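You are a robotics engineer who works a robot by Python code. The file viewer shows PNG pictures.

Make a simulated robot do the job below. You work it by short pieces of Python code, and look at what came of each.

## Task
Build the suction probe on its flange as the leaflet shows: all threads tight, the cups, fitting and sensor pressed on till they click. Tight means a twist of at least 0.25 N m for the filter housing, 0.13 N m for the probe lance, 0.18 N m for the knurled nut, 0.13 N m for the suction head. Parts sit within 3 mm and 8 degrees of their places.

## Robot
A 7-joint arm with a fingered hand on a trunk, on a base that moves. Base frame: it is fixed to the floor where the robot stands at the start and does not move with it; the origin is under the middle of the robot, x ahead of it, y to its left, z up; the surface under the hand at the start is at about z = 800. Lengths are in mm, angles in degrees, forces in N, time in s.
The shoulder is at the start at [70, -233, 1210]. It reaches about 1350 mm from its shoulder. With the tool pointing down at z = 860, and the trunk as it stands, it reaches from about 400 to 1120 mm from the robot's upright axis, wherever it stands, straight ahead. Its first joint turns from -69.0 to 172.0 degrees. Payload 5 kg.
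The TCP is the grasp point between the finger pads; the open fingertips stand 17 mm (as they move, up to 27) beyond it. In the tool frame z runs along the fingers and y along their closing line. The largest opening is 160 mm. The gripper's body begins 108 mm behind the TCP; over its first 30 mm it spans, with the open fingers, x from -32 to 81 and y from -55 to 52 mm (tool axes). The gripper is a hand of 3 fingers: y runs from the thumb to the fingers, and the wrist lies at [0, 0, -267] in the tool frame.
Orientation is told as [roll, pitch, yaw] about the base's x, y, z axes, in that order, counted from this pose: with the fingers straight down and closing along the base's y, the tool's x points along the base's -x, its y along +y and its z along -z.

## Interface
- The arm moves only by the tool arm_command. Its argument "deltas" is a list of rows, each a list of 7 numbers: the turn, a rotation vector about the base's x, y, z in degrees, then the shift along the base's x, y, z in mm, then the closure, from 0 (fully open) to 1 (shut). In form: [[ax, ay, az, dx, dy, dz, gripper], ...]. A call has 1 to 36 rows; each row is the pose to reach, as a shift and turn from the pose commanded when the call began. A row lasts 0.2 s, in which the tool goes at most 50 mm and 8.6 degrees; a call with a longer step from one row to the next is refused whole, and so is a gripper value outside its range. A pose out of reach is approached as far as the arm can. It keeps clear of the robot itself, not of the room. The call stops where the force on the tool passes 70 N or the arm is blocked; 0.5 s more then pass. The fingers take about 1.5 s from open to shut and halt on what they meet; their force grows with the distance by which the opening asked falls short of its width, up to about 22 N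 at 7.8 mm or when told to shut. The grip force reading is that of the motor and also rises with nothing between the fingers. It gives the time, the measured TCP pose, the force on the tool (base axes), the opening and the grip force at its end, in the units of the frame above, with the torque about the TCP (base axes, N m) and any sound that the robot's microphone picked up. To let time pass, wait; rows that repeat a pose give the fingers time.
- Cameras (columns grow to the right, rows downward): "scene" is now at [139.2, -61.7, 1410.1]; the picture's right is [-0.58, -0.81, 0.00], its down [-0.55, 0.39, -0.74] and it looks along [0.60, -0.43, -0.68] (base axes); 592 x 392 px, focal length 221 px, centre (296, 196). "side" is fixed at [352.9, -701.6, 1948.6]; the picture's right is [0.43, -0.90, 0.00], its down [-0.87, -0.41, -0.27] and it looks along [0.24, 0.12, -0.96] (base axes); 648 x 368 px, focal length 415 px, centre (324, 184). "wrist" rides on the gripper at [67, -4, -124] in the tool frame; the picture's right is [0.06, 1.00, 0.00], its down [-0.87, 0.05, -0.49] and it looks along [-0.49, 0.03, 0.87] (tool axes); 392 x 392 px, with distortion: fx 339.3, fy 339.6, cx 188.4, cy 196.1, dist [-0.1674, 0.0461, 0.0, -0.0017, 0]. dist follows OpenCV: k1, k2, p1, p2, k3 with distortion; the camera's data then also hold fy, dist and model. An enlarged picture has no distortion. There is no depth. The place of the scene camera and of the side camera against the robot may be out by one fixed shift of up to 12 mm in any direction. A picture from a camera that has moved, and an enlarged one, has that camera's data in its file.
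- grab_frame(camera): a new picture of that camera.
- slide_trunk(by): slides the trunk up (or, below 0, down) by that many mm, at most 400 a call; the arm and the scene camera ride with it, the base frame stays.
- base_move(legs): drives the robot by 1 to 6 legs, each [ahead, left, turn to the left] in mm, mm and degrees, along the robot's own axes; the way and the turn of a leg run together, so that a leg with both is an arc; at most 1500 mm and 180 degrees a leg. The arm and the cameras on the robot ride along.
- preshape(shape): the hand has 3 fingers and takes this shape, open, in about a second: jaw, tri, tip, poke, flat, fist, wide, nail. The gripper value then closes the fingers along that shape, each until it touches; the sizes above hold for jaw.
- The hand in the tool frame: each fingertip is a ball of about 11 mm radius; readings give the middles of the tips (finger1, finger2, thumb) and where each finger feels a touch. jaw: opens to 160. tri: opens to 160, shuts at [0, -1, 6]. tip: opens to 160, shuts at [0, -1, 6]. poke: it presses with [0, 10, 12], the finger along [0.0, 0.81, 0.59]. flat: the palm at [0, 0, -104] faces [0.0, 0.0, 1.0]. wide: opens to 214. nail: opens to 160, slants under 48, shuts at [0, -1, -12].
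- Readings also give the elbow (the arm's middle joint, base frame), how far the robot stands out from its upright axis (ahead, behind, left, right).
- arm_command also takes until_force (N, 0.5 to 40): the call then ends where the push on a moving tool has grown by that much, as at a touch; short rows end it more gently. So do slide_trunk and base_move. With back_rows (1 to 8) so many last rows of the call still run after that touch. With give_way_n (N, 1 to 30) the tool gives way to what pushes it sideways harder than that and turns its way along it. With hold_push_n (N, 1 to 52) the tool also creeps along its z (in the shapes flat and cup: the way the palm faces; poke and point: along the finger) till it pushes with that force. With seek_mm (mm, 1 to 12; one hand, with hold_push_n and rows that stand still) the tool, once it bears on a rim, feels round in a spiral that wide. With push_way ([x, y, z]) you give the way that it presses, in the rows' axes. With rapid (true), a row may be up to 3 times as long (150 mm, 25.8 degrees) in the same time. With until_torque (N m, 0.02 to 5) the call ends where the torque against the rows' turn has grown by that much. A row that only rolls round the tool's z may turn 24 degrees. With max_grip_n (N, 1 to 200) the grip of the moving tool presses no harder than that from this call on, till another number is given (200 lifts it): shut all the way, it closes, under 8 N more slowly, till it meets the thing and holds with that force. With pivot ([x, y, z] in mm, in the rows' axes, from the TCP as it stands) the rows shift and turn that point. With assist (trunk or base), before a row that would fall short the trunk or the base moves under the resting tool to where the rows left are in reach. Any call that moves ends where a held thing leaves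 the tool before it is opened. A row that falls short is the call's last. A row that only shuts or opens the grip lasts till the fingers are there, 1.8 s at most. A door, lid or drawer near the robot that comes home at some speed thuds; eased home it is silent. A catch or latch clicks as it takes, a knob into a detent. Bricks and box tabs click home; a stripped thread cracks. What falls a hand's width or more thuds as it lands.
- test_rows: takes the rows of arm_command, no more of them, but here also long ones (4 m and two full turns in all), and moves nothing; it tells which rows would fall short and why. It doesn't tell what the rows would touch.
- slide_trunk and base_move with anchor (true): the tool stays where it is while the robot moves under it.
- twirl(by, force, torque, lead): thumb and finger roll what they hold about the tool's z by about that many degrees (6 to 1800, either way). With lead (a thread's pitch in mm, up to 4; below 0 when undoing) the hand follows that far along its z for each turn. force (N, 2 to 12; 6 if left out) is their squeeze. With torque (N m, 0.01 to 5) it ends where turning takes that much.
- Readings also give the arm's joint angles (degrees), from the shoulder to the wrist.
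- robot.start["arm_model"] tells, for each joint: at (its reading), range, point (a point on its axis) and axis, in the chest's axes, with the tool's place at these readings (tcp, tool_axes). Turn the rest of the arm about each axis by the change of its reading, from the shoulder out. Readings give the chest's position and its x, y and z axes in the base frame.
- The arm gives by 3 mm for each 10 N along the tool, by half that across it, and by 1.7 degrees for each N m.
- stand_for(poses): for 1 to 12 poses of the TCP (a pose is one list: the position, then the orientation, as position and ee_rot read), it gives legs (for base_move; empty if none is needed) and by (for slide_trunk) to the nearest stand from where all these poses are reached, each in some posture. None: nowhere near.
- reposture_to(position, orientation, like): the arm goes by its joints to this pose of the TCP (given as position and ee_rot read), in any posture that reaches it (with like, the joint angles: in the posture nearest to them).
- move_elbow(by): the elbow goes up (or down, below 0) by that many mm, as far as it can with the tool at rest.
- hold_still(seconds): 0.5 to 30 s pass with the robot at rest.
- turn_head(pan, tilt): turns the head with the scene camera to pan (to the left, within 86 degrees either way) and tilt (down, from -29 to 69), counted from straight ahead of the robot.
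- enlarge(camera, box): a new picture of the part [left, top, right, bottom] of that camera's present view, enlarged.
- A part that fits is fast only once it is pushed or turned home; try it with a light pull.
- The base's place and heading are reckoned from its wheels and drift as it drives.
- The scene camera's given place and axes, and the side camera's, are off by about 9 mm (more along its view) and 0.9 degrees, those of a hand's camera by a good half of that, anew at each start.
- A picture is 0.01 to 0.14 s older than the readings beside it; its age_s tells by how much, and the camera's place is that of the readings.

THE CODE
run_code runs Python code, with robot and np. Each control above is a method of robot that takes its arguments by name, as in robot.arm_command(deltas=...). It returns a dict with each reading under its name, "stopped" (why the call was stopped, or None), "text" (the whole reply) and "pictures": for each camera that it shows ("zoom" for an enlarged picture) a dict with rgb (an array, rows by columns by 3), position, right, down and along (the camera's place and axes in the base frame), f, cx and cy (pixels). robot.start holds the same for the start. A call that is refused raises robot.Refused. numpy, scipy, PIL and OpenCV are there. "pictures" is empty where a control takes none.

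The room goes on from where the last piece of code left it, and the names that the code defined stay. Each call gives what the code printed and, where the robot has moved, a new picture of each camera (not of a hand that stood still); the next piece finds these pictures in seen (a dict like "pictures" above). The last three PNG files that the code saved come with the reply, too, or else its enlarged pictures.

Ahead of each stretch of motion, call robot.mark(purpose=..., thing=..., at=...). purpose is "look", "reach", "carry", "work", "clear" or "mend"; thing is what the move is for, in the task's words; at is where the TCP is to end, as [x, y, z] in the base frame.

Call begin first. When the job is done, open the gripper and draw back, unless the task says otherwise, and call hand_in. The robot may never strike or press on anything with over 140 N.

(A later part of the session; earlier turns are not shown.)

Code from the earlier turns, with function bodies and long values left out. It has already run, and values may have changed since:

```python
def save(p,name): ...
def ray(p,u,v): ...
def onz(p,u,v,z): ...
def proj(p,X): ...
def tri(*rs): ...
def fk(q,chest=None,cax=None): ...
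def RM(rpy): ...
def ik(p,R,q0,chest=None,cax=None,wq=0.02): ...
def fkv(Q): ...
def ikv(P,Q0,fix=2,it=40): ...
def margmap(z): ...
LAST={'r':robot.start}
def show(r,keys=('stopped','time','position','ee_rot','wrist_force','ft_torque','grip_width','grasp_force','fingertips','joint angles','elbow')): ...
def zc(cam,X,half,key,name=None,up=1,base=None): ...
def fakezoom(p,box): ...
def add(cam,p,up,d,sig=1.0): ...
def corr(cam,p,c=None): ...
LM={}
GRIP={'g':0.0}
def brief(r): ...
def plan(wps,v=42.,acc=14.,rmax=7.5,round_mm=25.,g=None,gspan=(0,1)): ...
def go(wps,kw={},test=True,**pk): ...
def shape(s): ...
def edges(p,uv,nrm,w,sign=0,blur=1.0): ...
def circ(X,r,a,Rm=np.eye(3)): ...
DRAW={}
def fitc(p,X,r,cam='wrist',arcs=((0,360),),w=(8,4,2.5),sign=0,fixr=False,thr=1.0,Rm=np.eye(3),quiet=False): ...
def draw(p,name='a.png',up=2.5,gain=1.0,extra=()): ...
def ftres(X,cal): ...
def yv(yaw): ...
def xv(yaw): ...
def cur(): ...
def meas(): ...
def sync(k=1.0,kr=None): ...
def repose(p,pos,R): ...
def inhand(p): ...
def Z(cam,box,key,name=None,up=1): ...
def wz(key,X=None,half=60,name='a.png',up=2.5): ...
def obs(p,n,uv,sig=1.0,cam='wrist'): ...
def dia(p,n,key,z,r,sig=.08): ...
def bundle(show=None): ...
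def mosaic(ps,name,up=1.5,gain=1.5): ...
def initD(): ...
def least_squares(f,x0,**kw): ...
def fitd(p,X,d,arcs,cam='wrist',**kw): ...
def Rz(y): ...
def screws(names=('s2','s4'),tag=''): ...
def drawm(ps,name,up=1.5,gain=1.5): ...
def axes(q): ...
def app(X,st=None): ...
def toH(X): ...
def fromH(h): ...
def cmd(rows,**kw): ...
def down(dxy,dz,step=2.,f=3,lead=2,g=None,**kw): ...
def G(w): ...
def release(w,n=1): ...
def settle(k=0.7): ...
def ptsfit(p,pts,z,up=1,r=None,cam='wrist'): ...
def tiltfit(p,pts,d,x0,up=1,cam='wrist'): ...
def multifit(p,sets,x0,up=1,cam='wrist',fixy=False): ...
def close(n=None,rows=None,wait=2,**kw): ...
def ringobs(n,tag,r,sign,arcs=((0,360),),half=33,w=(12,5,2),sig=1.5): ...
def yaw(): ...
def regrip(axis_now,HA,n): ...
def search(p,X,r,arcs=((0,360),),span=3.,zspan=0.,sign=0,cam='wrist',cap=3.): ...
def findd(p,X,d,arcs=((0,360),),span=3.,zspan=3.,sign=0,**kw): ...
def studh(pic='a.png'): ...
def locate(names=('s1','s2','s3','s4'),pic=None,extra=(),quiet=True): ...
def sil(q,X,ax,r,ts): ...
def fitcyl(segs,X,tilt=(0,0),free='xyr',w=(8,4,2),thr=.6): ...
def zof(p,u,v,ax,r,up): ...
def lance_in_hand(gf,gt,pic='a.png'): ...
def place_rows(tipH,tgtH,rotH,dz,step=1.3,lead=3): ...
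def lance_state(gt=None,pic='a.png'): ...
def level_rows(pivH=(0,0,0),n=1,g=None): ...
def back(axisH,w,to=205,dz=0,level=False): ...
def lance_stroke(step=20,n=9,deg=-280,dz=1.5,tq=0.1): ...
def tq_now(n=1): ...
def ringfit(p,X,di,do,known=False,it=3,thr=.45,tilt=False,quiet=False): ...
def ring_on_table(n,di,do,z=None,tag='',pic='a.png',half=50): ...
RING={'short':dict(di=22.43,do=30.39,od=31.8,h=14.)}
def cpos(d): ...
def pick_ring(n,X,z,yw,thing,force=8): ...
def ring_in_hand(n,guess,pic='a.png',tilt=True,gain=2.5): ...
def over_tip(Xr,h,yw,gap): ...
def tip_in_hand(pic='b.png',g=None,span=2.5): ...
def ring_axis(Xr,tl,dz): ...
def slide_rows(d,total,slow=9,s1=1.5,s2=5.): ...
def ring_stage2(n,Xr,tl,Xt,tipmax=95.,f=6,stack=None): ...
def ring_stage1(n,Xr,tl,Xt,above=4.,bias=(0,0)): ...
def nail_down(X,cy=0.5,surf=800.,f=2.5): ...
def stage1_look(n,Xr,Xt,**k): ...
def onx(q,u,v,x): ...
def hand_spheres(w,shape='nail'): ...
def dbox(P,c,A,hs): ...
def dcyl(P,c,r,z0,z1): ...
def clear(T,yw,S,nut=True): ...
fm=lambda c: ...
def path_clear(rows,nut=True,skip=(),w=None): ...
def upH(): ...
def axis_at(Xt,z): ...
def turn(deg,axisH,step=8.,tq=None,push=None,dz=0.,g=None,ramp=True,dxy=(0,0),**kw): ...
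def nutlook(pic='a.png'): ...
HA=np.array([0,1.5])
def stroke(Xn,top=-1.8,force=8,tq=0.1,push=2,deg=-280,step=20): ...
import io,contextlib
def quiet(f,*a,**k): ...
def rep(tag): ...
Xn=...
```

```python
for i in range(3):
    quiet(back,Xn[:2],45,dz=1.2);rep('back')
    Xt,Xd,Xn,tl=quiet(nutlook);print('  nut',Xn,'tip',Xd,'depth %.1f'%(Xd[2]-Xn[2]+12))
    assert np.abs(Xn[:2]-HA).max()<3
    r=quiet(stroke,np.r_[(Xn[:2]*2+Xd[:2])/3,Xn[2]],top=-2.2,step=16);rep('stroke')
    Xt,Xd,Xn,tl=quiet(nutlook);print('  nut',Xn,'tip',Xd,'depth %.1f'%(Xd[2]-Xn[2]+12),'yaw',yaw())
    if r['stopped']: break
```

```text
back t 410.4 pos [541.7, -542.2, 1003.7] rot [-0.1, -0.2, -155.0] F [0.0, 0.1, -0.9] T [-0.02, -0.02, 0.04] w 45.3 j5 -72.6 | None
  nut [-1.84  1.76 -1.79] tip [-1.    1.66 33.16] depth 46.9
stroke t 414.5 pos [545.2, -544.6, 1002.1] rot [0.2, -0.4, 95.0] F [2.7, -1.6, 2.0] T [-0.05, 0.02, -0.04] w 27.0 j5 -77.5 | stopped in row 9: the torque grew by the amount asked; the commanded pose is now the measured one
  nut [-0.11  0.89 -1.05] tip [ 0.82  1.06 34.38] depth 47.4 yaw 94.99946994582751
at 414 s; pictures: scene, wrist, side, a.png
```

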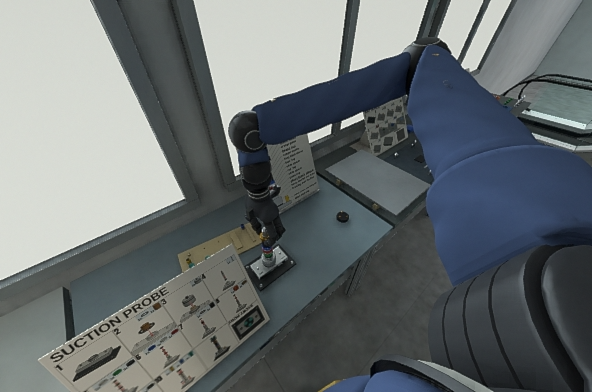

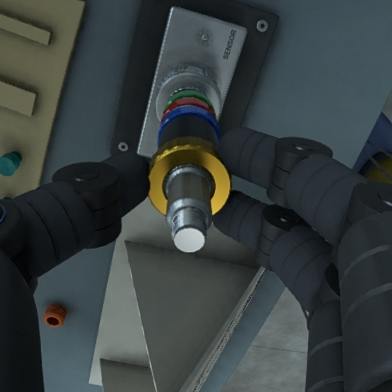

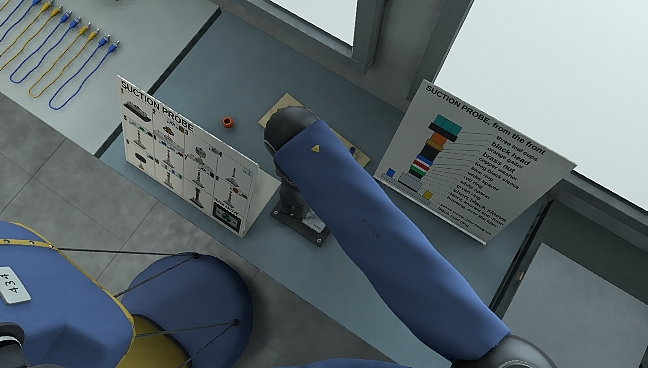

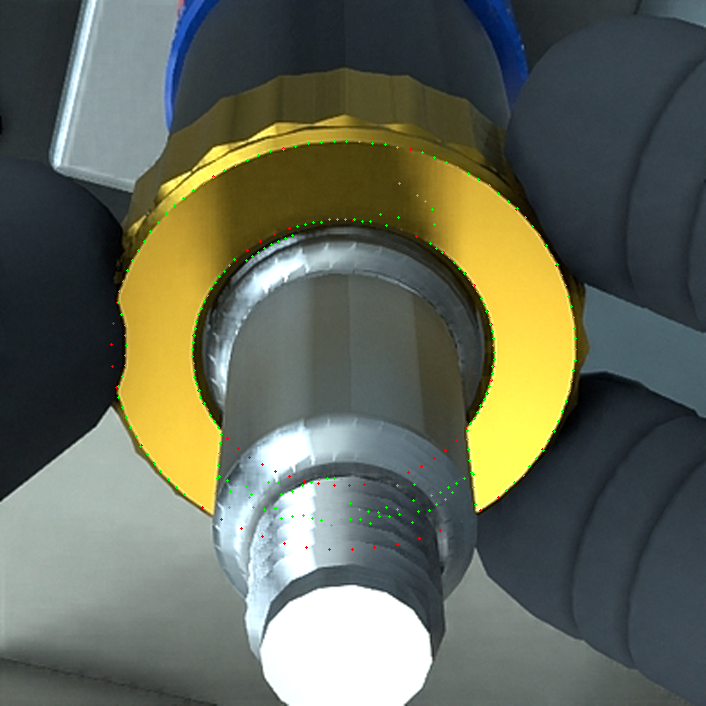

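```python
p_a=wz('_n0',fromH(Xn),62,None)
r=turn(-70,[0.2,1.1],step=2.5,tq=0.26,ramp=False,max_grip_n=13,dxy=(0.4,-0.2))
Xt,Xd,Xn,tl=quiet(nutlook);print('  nut',Xn,'tip',Xd,'depth %.1f'%(Xd[2]-Xn[2]+12),'yaw',yaw())
p=zc('scene',LM['boss']+[0,0,135],14,'_s',None);draw(p,'b.png',1.6,1.6)
```

```text
time: 417.1 | position: [545.7, -544.9, 1002.1] | ee_rot: [0.5, -0.3, 81.1] | wrist_force: [-0.3, 1.4, 0.3] | ft_torque: [-0.05, 0.07, 0.19] | grip_width: 25.9 | grasp_force: 13.2 | fingertips: [[15.2, 22.8, 6.4], [-15.0, 22.9, 5.6], [-0.1, -25.1, 4.4]] | touch: [[10.4, 16.4, 5.8], [-9.7, 15.9, 5.3], [0.3, -15.9, 5.0]] | joint angles: [105.1, 49.7, -116.5, 129.3, -72.5, -1.6, -14.0] | elbow: [355.7, -899.5, 1496.1] | joints allow a turn about the tool's z of: [180.0, -160.0] | stopped in row 7: the torque grew by the amount asked; the commanded pose is now the measured one
   turned -13.9 meas-cmd [ 0.32 -0.24  0.  ] [0.37 0.45 0.  ]
  nut [-0.2   1.29 -1.23] tip [ 0.55  1.51 34.28] depth 47.5 yaw 81.10080878373498
at 417 s; pictures: scene, wrist, side, a.png, b.png
```

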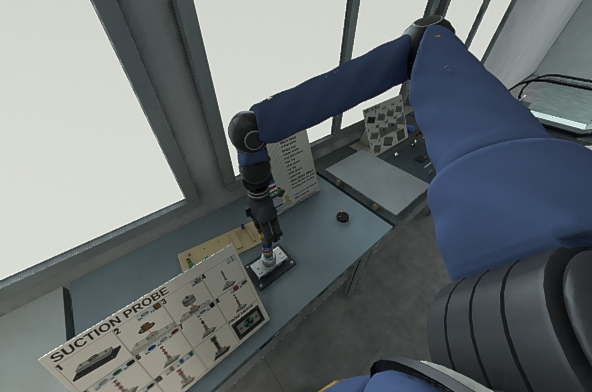

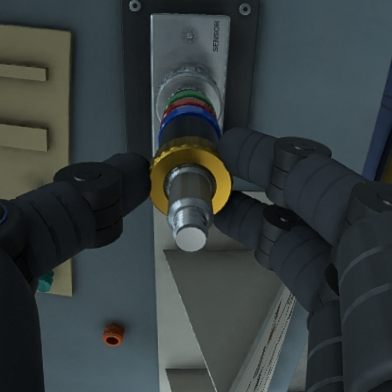

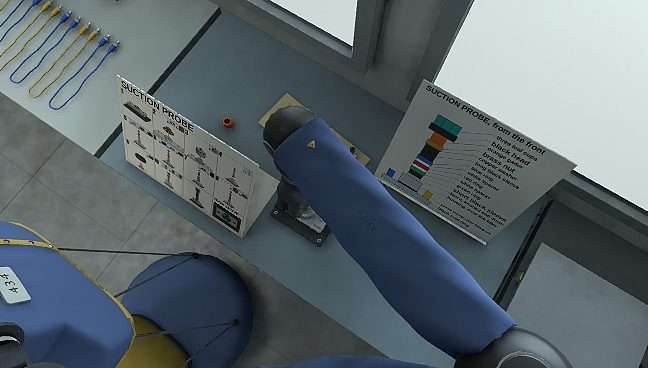

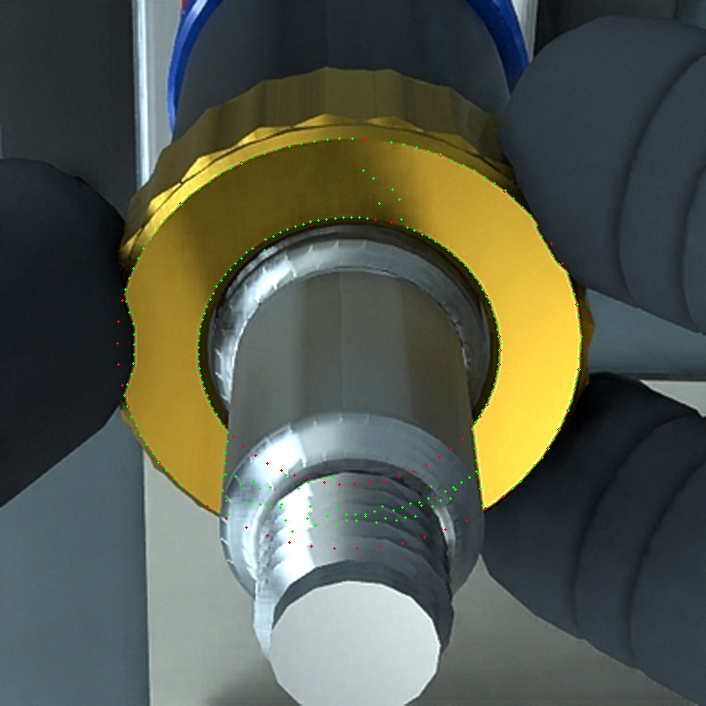

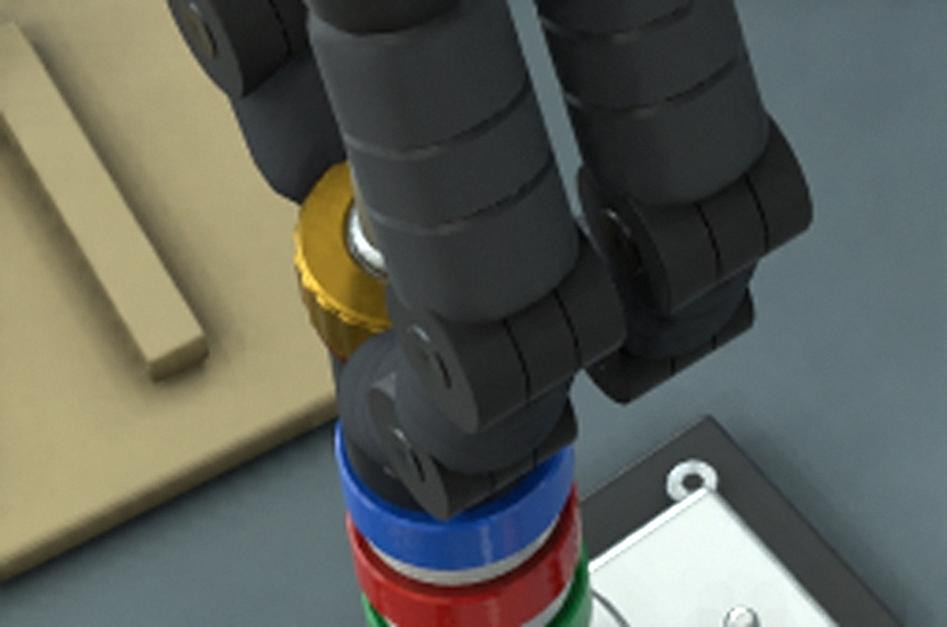

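```python
r=turn(-6,[0.1,1.3],step=1.5,ramp=False,tq=0.14)
```

```text
time: 418.5 | position: [545.6, -544.6, 1002.5] | ee_rot: [0.1, 0.0, 75.4] | wrist_force: [0.9, 1.3, 1.8] | ft_torque: [0.02, 0.05, 0.29] | grip_width: 25.9 | grasp_force: 13.4 | fingertips: [[15.2, 22.8, 6.4], [-15.0, 22.9, 5.6], [-0.1, -25.1, 4.4]] | touch: [[9.3, 16.0, 6.4], [-9.6, 16.1, 6.6], [1.6, -16.2, 4.9]] | joint angles: [104.8, 49.7, -116.1, 129.5, -72.8, -2.0, -8.2] | elbow: [356.5, -899.4, 1496.4] | joints allow a turn about the tool's z of: [180.0, -160.0]
   turned -6 meas-cmd [0.46 0.27 0.6 ] [0.03 0.1  0.3 ]
at 419 s; pictures: scene, wrist, side
```

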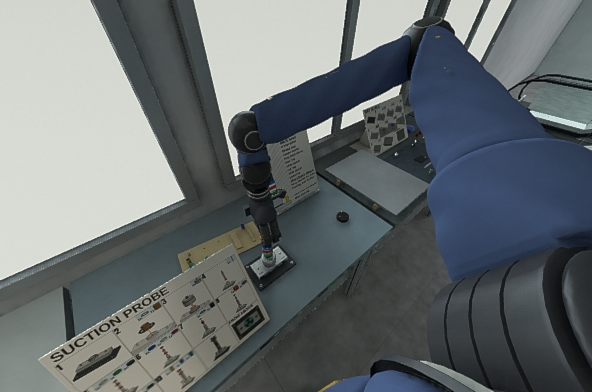

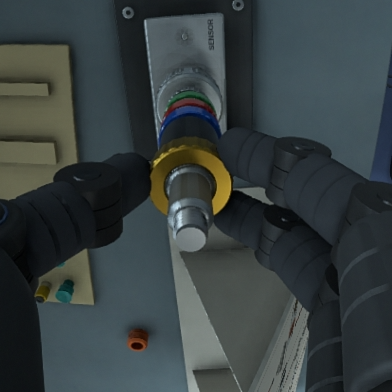

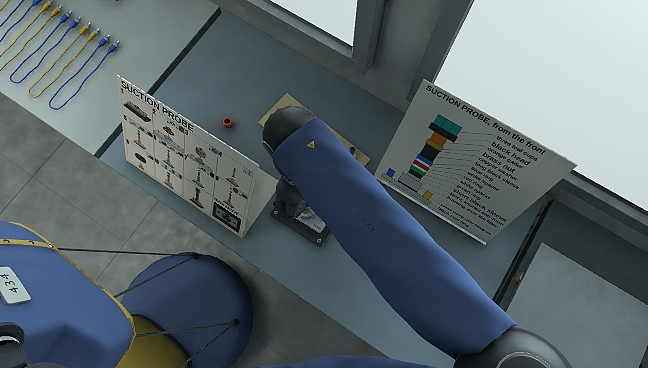

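```python
robot.mark(purpose='clear',thing='knurled nut',at=(cur()[0]+[0,0,60]).tolist())
r=cmd(release(48),max_grip_n=8)
p=wz('_w',fromH([0,1,-2]),62,None);draw(p,'b.png',1.6,1.6)
yw=35;T=LM['gaiter']-3*yv(yw);T[2]=868;p0=cur()[0]
wps=[(p0+[0,0,62],yaw()),((620,-548,1078),68),((725,-450,1030),55),((722,-290,935),40),((690,-218,890),yw),(T,yw)]
pk=dict(v=46,acc=11,round_mm=14)
rows=plan(wps,**pk);c=path_clear(rows,w=48,nut=False);print(len(rows),c['leaf'],c['lbase'],c['lance'])
robot.mark(purpose='reach',thing='orange gaiter',at=T.tolist())
r=go(wps,**pk)
settle()
p=wz('gaiter',LM['gaiter']-[0,0,8],48,None);draw(p,'a.png',2.4,1.6)
```

```text
time: 419.7 | position: [544.1, -545.1, 1002.2] | ee_rot: [0.2, -0.1, 74.8] | wrist_force: [1.0, 0.1, 0.5] | mean force: [-0.22, 0.37, 0.5] | ft_torque: [0.0, -0.01, -0.03] | grip_width: 47.1 | grasp_force: 0.0 | fingertips: [[15.3, 35.0, 5.6], [-14.8, 35.1, 6.8], [-0.9, -35.8, 5.0]] | joint angles: [104.8, 49.8, -116.1, 129.5, -72.8, -1.9, -7.7] | elbow: [356.2, -901.3, 1495.0] | joints allow a turn about the tool's z of: [180.0, -160.0]
   meas-cmd [-1.04 -0.23  0.3 ] [ 0.15  0.17 -0.3 ] stopped: None
16 (52.5, [686.0, -213.0, 868.0], 35) (72.3, [686.0, -213.0, 868.0], 35) (5.5, [545.0, -545.0, 1023.0], 75)
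time: 423.3 | position: [682.8, -211.0, 870.5] | ee_rot: [0.2, -0.2, 34.6] | wrist_force: [-0.2, 0.2, -1.0] | ft_torque: [-0.02, -0.02, 0.01] | grip_width: 47.6 | grasp_force: 0.1 | fingertips: [[15.3, 35.0, 5.6], [-14.8, 35.1, 6.8], [-0.9, -35.8, 5.0]] | joint angles: [90.2, 9.9, -112.8, 101.2, -67.4, -4.4, 45.8] | elbow: [591.8, -592.0, 1400.0] | joints allow a turn about the tool's z of: [130.0, -230.0]
   meas-cmd [-2.82  1.6   2.5 ] [ 0.28 -0.05 -0.4 ] stopped: None
settle [-2.22  2.39  2.69] -> [ 684.07 -210.93  869.88]
at 423 s; pictures: scene, wrist, side, b.png, a.png
```

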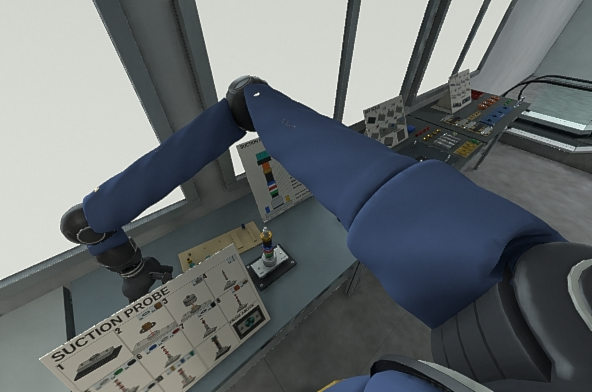

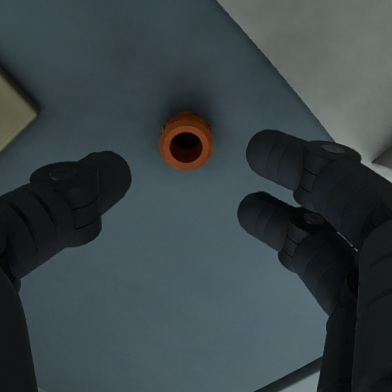

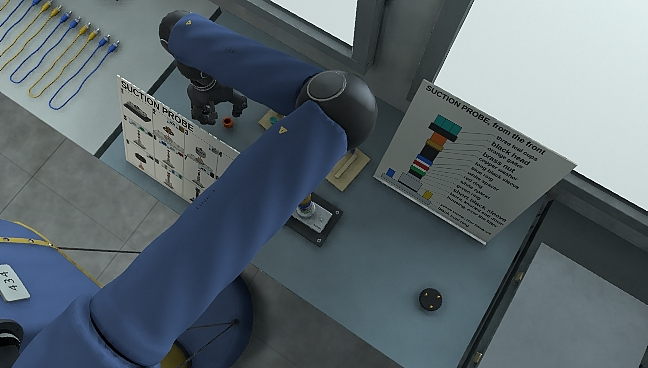

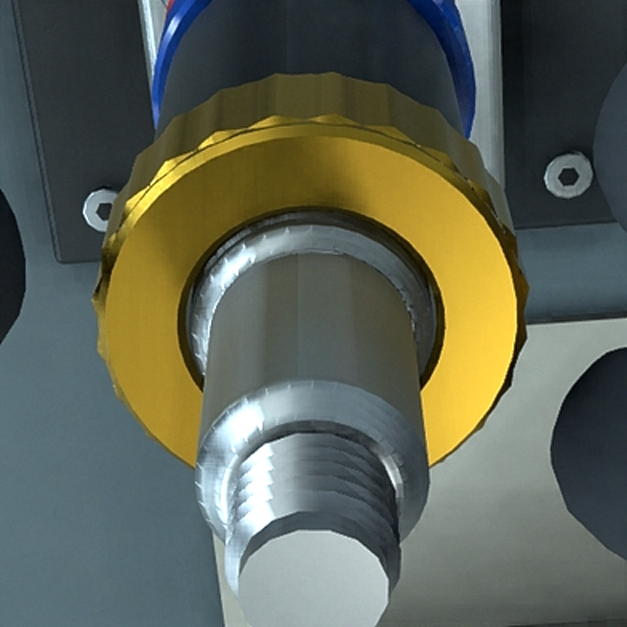

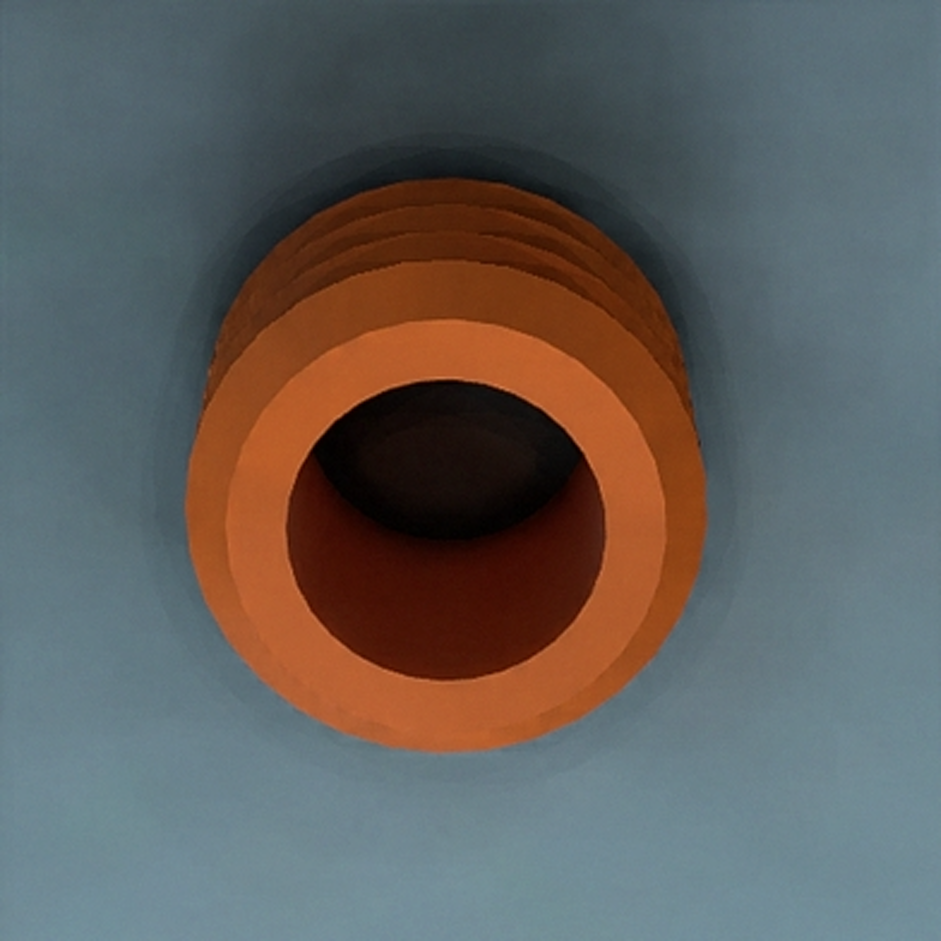

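```python
q=corr('wrist',p);X=onz(q,446/2.4,530/2.4,821)
X,r1,_=fitc(p,X,8.8,w=(6,3));X2,r2,_=fitc(p,X,12.1,w=(5,2),thr=.3)
o=q['position']
# bottom of the bore: far arc, on the table
Xb=X.copy();Xb[2]=800;a0=yaw()
Xb=search(p,Xb,r1,arcs=((a0-45,a0+45),),span=3);Xb,rb,_=fitc(p,Xb,r1,arcs=((a0-50,a0+50),),w=(4,2),fixr=True,thr=.3)
for zt in (820,821,822,823,824):
    k=(zt-o[2])/(821-o[2]);print(zt,o+(X-o)*k,2*r1*k,2*r2*k)
draw(p,'a.png',2.4,1.6)
```

```text
circle [ 685.09 -210.88  821.  ] d=17.96 n 120 med res 0.03
circle [ 685.07 -210.88  821.  ] d=24.76 n 120 med res 0.12
circle [ 684.84 -211.11  800.  ] d=17.96 n 34 med res 0.23
820 [ 685.39 -210.64  820.  ] 18.068655052630376 24.898066633291016
821 [ 685.09 -210.88  821.  ] 17.964885274946877 24.75507498107563
822 [ 684.78 -211.11  822.  ] 17.861115497263377 24.61208332886024
823 [ 684.47 -211.35  823.  ] 17.757345719579877 24.46909167664485
824 [ 684.16 -211.59  824.  ] 17.653575941896378 24.32610002442946
at 423 s; pictures: a.png
```

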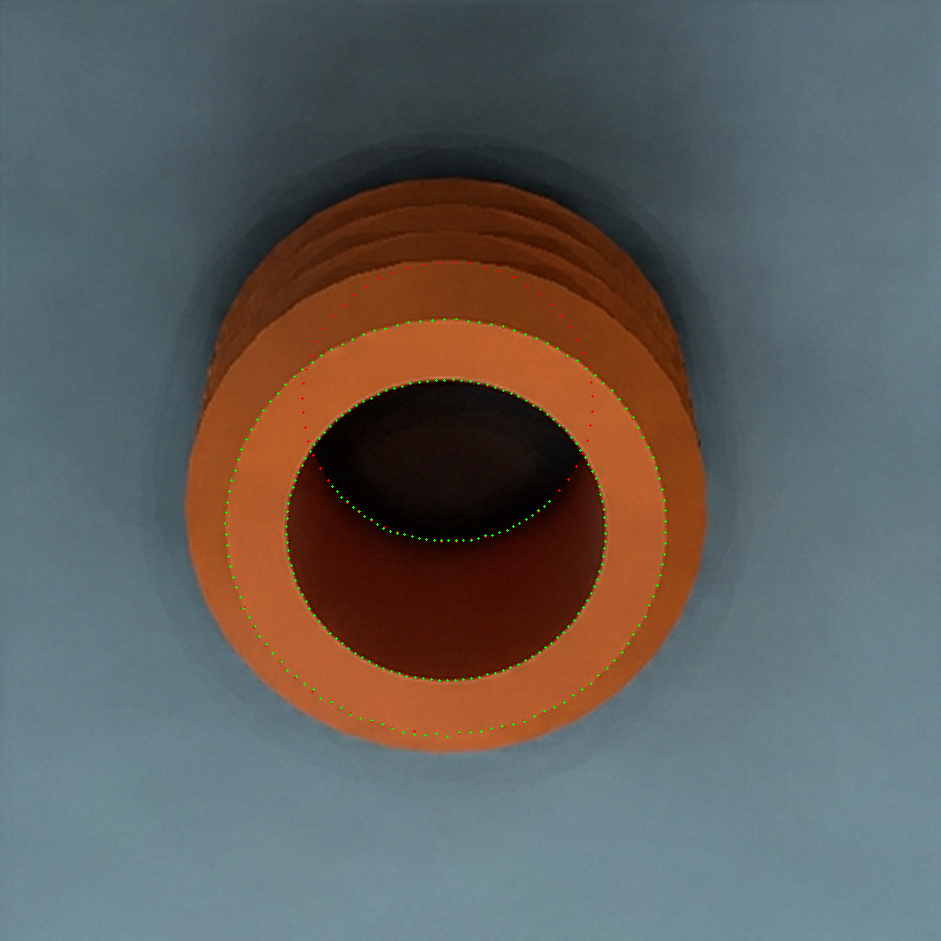

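```python
RING['gaiter']=dict(di=17.86,do=24.6,od=30,h=22)
X=np.array([684.78,-211.11,822.])
T=X-2.6*yv(yaw())+[-1.0,1.1,0];T[2]=821.5
r=close(8,plan([(T,yaw())],v=16,acc=7,g=G(40)),wait=3)
Xr,tl,h=ring_in_hand('gaiter',np.array([0,2.5,1.]),gain=1.5)
```

```text
time: 426.5 | position: [684.5, -213.1, 823.1] | ee_rot: [0.2, -0.2, 34.6] | wrist_force: [0.2, 0.1, 0.1] | mean force: [0.17, -0.12, 0.37] | ft_torque: [0.01, -0.02, -0.02] | grip_width: 19.1 | grasp_force: 5.8 | fingertips: [[15.6, 19.4, 5.7], [-14.6, 18.8, 5.6], [0.6, -22.4, 4.8]] | touch: [[10.0, 11.8, 6.4], [-10.0, 12.3, 6.5], [-0.8, -11.4, 4.9]] | joint angles: [87.1, 9.3, -115.0, 98.2, -64.9, -6.7, 43.4] | elbow: [592.8, -588.0, 1366.8] | joints allow a turn about the tool's z of: [130.0, -230.0]
   meas-cmd [-0.77 -0.96  1.6 ] [ 0.28 -0.05 -0.4 ] stopped: None
ring [-0.47  1.78 -0.61] di 17.86 do 24.60 tilt [0.91 0.32] good 0.92
at 426 s; pictures: scene, wrist, side, a.png
```

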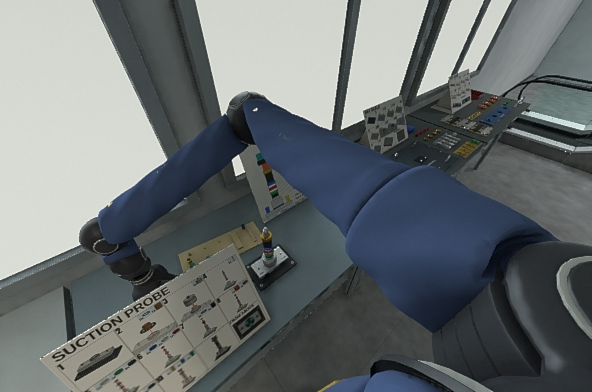

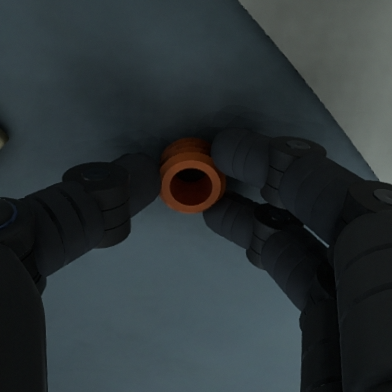

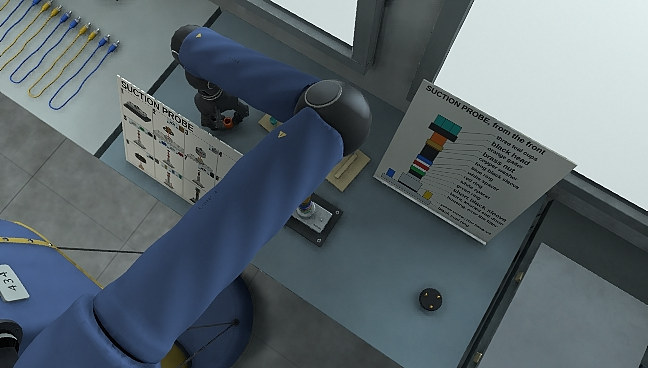

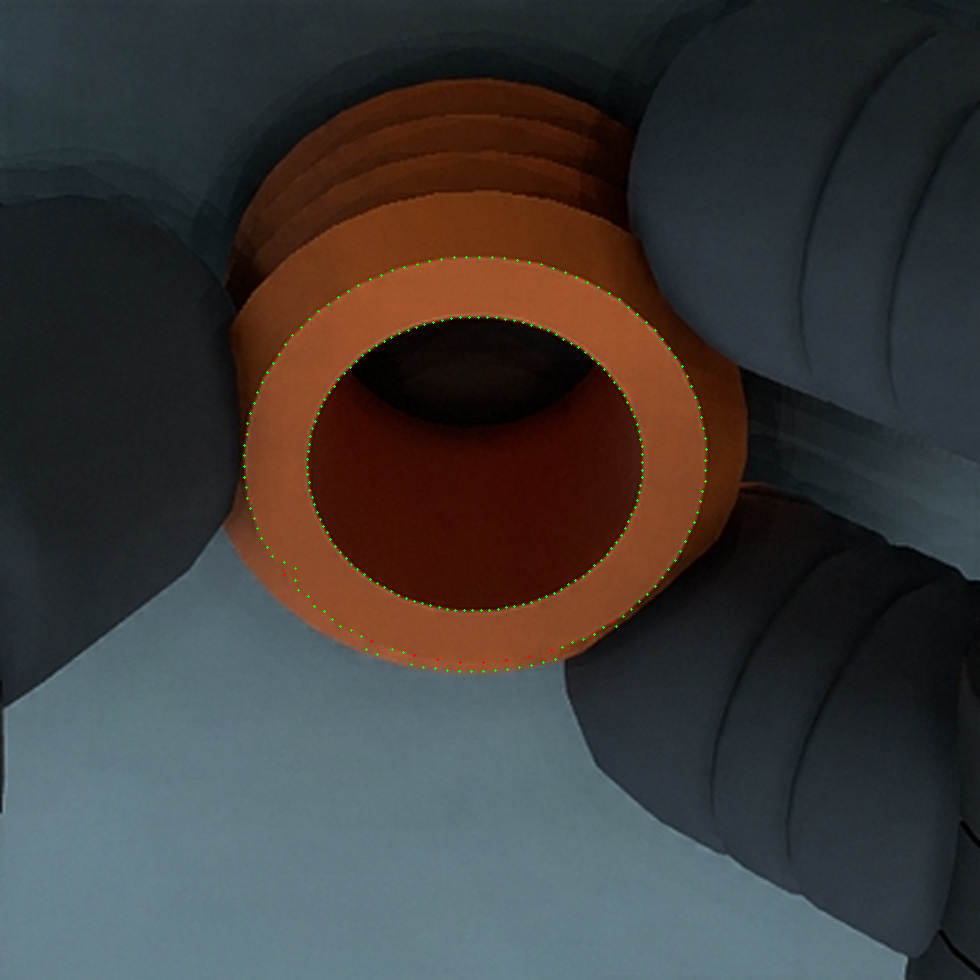

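```python
T=over_tip(Xr,22,35,7);p0=cur()[0]
wps=[(p0+[4,0,48],35),((722,-290,945),35),((722,-440,1050),35),((650,-535,1088),35),((565,T[1],1088),35),(T,35)]
pk=dict(v=46,acc=10,round_mm=16)
c=path_clear(plan(wps,**pk),w=20,nut=False);print(c['leaf'],c['lance'])
robot.mark(purpose='carry',thing='orange gaiter',at=T.tolist())
r=go(wps,**pk)
settle();locate()
Xr,tl,h=ring_in_hand('gaiter',Xr,pic=None);DRAW.clear()
Xs=toH(app(LM['tip']));print('tip by screws',Xs)
p=wz('_w',fromH([0,0,-45]),60,None);h=inhand(p)
Xn=axis_at(Xs,Xs[2]-35.5);Xn=search(h,Xn,17.21,arcs=((100,260),),span=2.5);Xn,rr,_=fitc(h,Xn,17.21,arcs=((105,255),),w=(3,2),thr=.3,fixr=True)
Xn2,rr,_=fitc(h,Xn,11.22,arcs=((110,250),),w=(3,2),thr=.3,fixr=True)
draw(h,'a.png',2.2,1.6)
```

```text
(55.3, [686.0, -212.0, 826.0], 35) (30.5, [545.0, -546.0, 1067.0], 35)
time: 430.2 | position: [546.5, -546.0, 1065.8] | ee_rot: [0.1, -0.3, 34.6] | wrist_force: [0.4, -0.3, 0.4] | ft_torque: [0.01, -0.02, -0.01] | grip_width: 19.5 | grasp_force: 7.7 | fingertips: [[15.2, 19.6, 6.0], [-15.3, 17.4, 6.0], [0.2, -21.1, 4.3]] | touch: [[10.7, 11.3, 6.4], [-10.3, 11.5, 5.5], [-0.9, -11.7, 4.7]] | joint angles: [113.7, 49.6, -118.3, 131.2, -72.7, 4.7, 34.0] | elbow: [338.9, -896.1, 1552.0] | joints allow a turn about the tool's z of: [140.0, -200.0]
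   meas-cmd [ 1.13 -0.33 -1.18] [ 0.25 -0.19 -0.4 ] stopped: None
settle [ 1.68 -0.05 -1.45] -> [ 546.54 -545.71 1065.96]
station [-1.32  2.68  0.05 -0.12 -0.1   0.08] ['s2', 's3'] res 1.3345042144743882
ring [-0.5   1.8  -0.42] di 17.86 do 24.60 tilt [0.69 1.28] good 0.97
tip by screws [ -4.2    3.87 -30.  ]
circle [ -4.94   4.67 -65.5 ] d=34.42 n 50 med res 0.66
circle [ -4.45   4.71 -65.5 ] d=22.44 n 47 med res 0.45
at 430 s; pictures: scene, wrist, side, a.png
```

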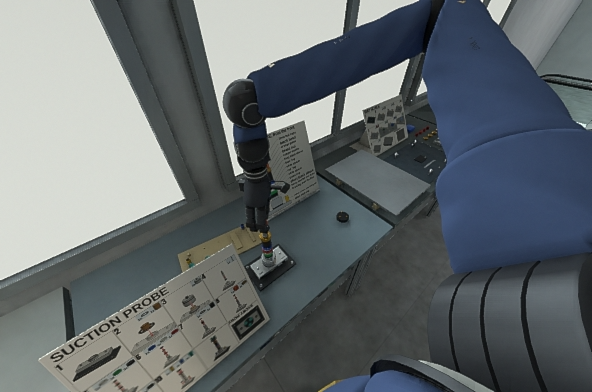

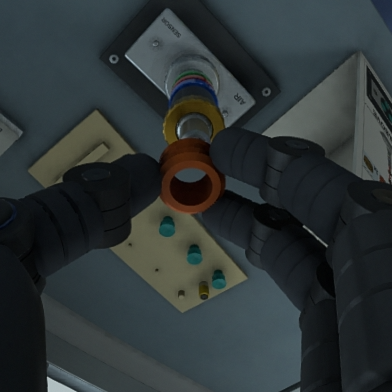

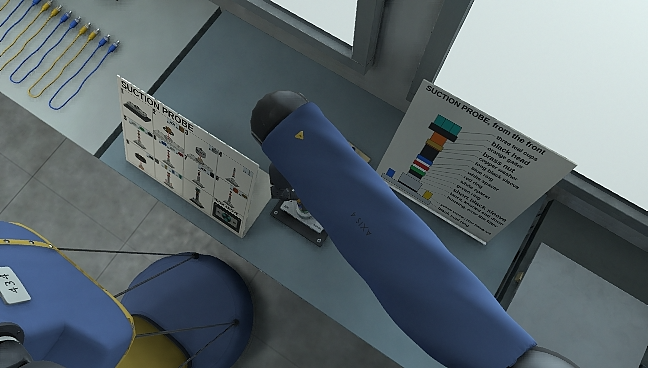

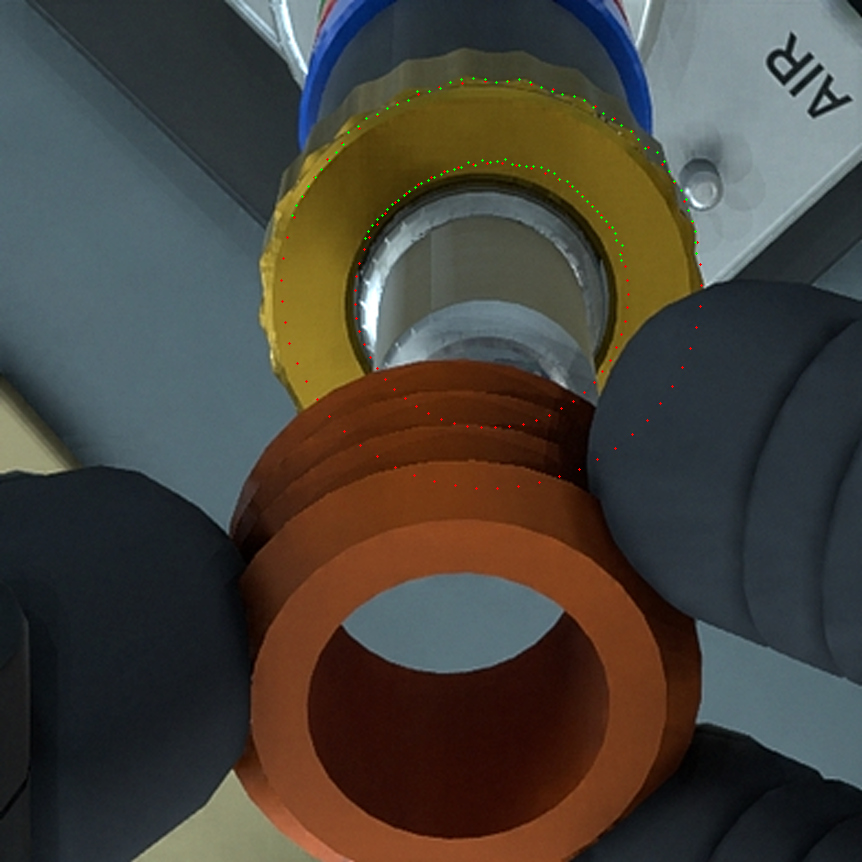

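```python
q=corr('wrist',h);X0=onz(q,481/2.2,306/2.2,-65.5)
Xn,rr,_=fitc(h,X0,11.22,arcs=((75,285),),w=(3,2),thr=.8,sign=1)
Xn2,rr2,_=fitc(h,Xn,17.21,arcs=((-120,-70),(100,240)),w=(2,1.5),thr=.3)
o=q['position'];print('by size',o+(Xn-o)*11.22/rr)
draw(h,'a.png',2.2,1.6);print(upH(),ring_axis(Xr,tl,-22))
```

```text
circle [ -3.61   3.89 -65.5 ] d=22.44 n 70 med res 0.03
circle [ -3.62   3.89 -65.5 ] d=34.41 n 64 med res 0.05
by size [ -3.61   3.89 -65.5 ]
[0.01 0.   1.  ] [ -0.76   1.31 -22.42]
at 430 s; pictures: a.png
```

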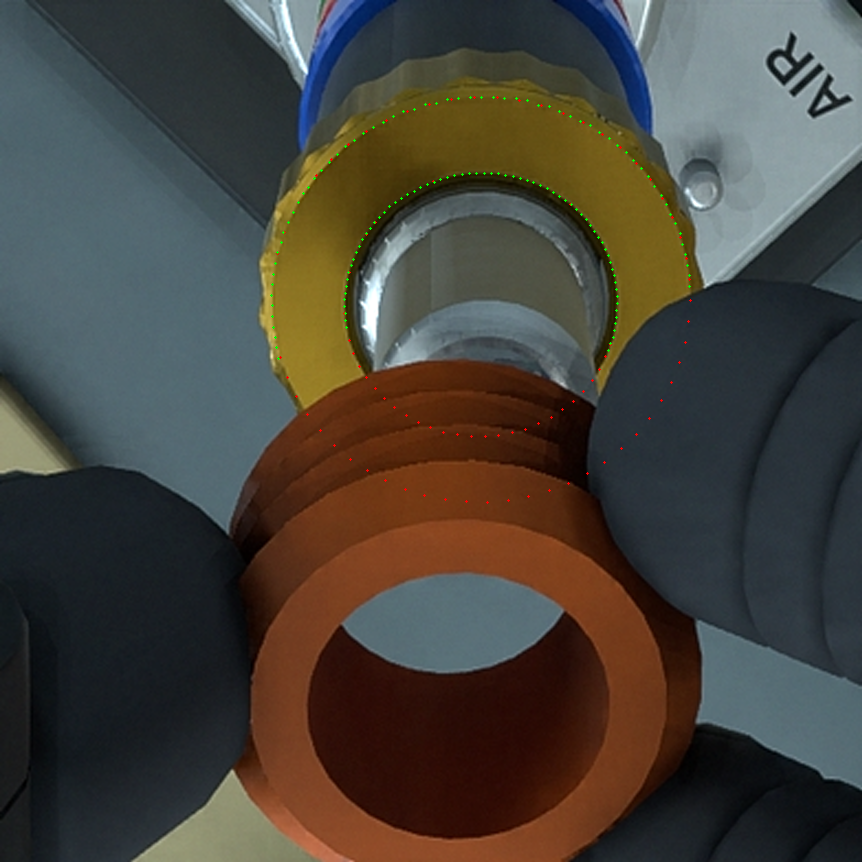

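```python
botH=ring_axis(Xr,tl,-22);tgt=axis_at(Xn,-41.5);dl=(tgt-botH)*0.9
rows=place_rows(botH,botH+[dl[0],dl[1],0],[1.0,-0.3,0],16.4,step=2.1,lead=2)
r=cmd(rows,until_force=3)
settle();locate()
def nut_axis(guess,pic='a.png'):
    p=wz('_w',fromH(guess+[0,0,15]),62,None);h=inhand(p)
    X0=search(h,guess,17.21,arcs=((110,250),),span=2.5,sign=0,cap=1.5)
    Xn,rr,_=fitc(h,X0,17.21,arcs=((110,250),),w=(3,2),thr=.3,fixr=True)
    return Xn,h
Xs=toH(app(LM['tip']));print('tip by screws',Xs)
Xr,tl,h=ring_in_hand('gaiter',Xr,pic=None);DRAW.clear()
Xt,Xd=tip_in_hand(g=np.r_[botH[:2],Xs[2]])
p=wz('_w',fromH([0,0,-30]),60,None);draw(p,'a.png',2,1.6)
```

```text
time: 432.5 | position: [543.2, -545.1, 1048.9] | ee_rot: [1.2, -0.6, 34.6] | wrist_force: [-0.3, 0.0, 0.1] | ft_torque: [-0.01, 0.01, -0.02] | grip_width: 19.5 | grasp_force: 8.0 | fingertips: [[15.2, 19.6, 6.0], [-15.3, 17.4, 6.0], [0.2, -21.1, 4.3]] | touch: [[10.2, 11.3, 6.2], [-9.7, 12.1, 5.8], [-0.8, -12.2, 5.3]] | joint angles: [112.0, 50.3, -118.5, 130.9, -71.6, 3.7, 32.9] | elbow: [337.9, -902.1, 1538.8] | joints allow a turn about the tool's z of: [140.0, -200.0]
   meas-cmd [-0.1   0.42 -0.64] [ 0.34 -0.13 -0.4 ] stopped: None
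settle [ 0.35  0.47 -0.3 ] -> [ 543.55 -545.19 1049.34]
station [ 0.    0.71 -0.04 -0.04 -0.04  0.11] ['s2', 's3'] res 1.1275440656367361
tip by screws [ -0.     0.17 -12.39]
ring [-0.48  1.8  -0.43] di 17.86 do 24.60 tilt [0.76 1.28] good 0.96
tip: screws [ -0.76   1.31 -12.39] circle at that z [  1.39   0.76 -12.39] by its size [  1.65   0.78 -12.93]
at 432 s; pictures: scene, wrist, side, b.png, a.png
```

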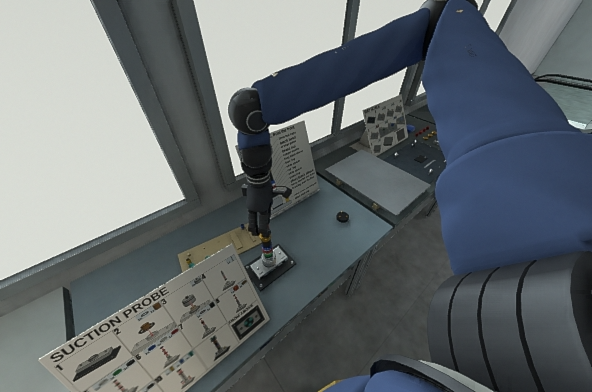

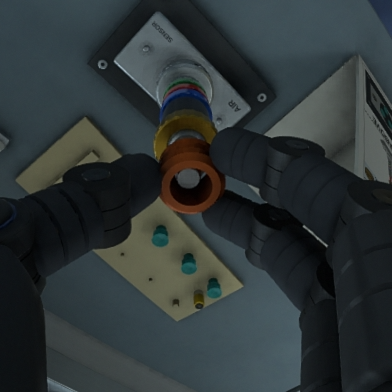

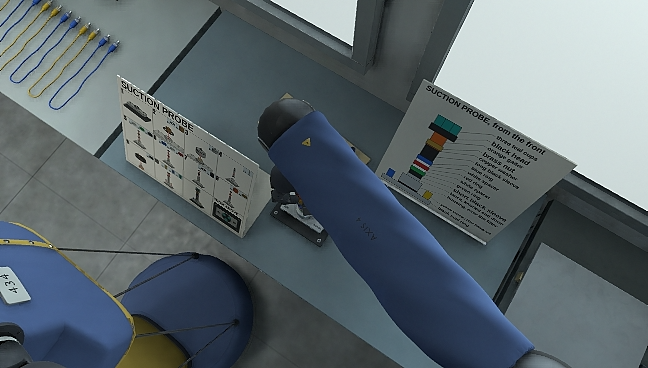

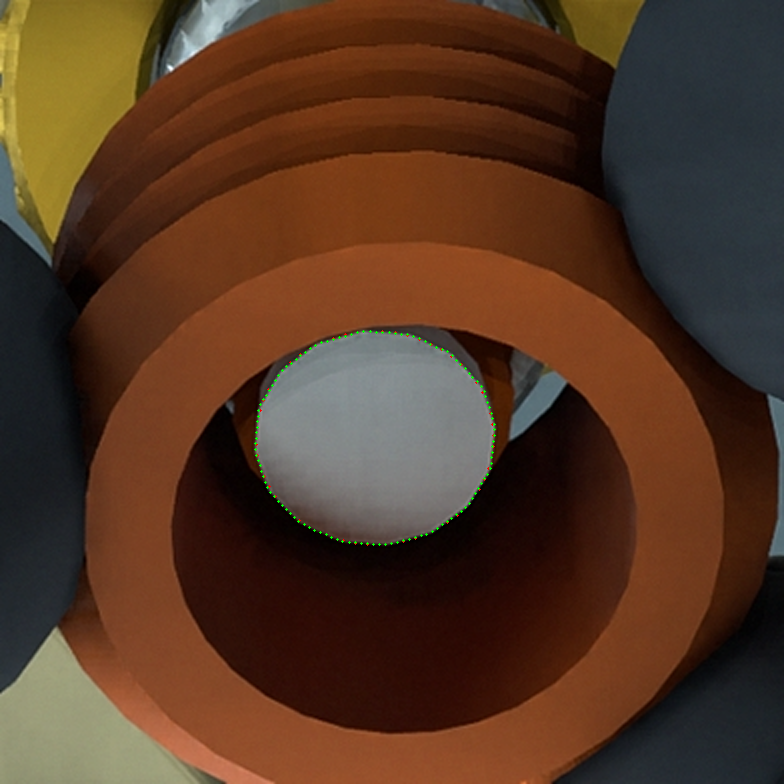

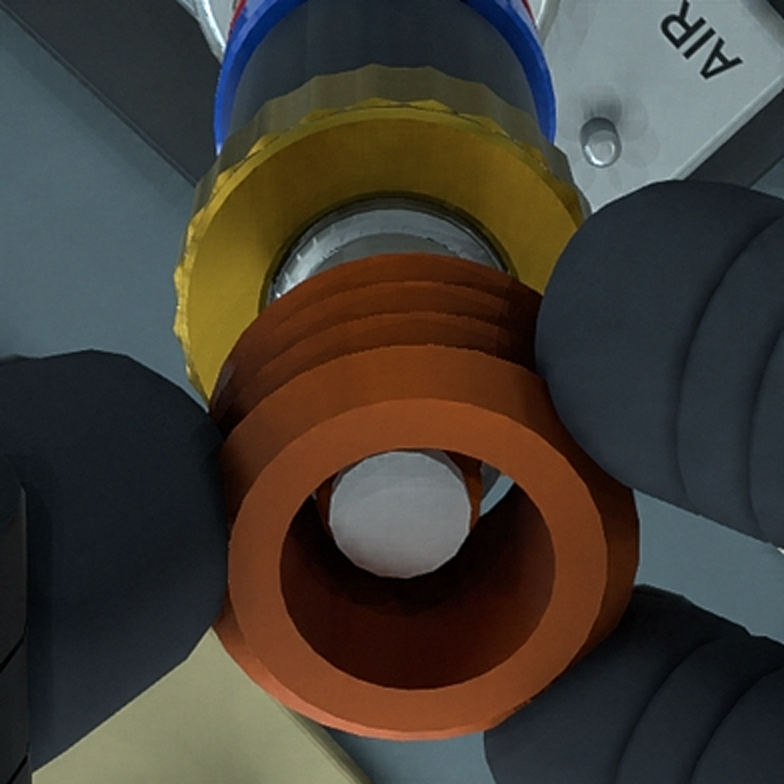

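```python
d=fromH([1.7,-0.8,0])-cur()[0];zs=[0.3,1.0,2.2,3.6,5.2,7.5,11,15,19,22,24,25.5,27]
rows=[[0,0,0,d[0]*min(1,(i+1)/1.5),d[1]*min(1,(i+1)/1.5),-z,1.0] for i,z in enumerate(zs)]
r=cmd(rows,until_force=4)
settle();Xr,tl,h=ring_in_hand('gaiter',Xr,gain=1.5)
Xt,Xd=tip_in_hand(g=np.r_[Xr[:2]+[0.6,0.3],LM['tip'][2]-cur()[0][2]],pic=None);print('gaiter top below tip',Xd[2]-Xr[2])
```

```text
time: 435.6 | position: [545.4, -546.7, 1025.7] | ee_rot: [1.2, -0.5, 34.6] | wrist_force: [-0.8, 2.0, 2.2] | ft_torque: [0.04, -0.03, -0.04] | grip_width: 17.5 | grasp_force: 8.0 | fingertips: [[15.2, 19.6, 6.0], [-15.3, 17.4, 6.0], [-0.1, -21.7, 4.5]] | touch: [[11.1, 11.4, 6.4], [-10.3, 11.8, 6.4], [-0.4, -12.4, 5.2]] | joint angles: [110.1, 49.9, -119.8, 130.0, -70.1, 1.4, 32.2] | elbow: [343.2, -900.1, 1527.0] | joints allow a turn about the tool's z of: [140.0, -200.0] | stopped in row 13: the force on the tool changed by as much as was asked; the commanded pose now lies on the row's line, as far along as the tool got
   meas-cmd [-0.   -1.83  3.36] [ 0.28 -0.05 -0.4 ] stopped: stopped in row 13: the force on the tool changed by as much as was asked; the commanded pose now lies on the row's line, as far along as the tool got
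settle [ 0.15 -1.78  0.58] -> [ 545.5  -546.11 1026.1 ]
ring [-0.72  1.51 -0.32] di 17.86 do 24.60 tilt [ 0.82 -0.34] good 0.68
tip: screws [-0.12  1.81 11.27] circle at that z [ 0.19  2.54 11.27] by its size [ 0.76  2.6  10.29]
gaiter top below tip 10.607994025962311
at 436 s; pictures: scene, wrist, side, a.png
```

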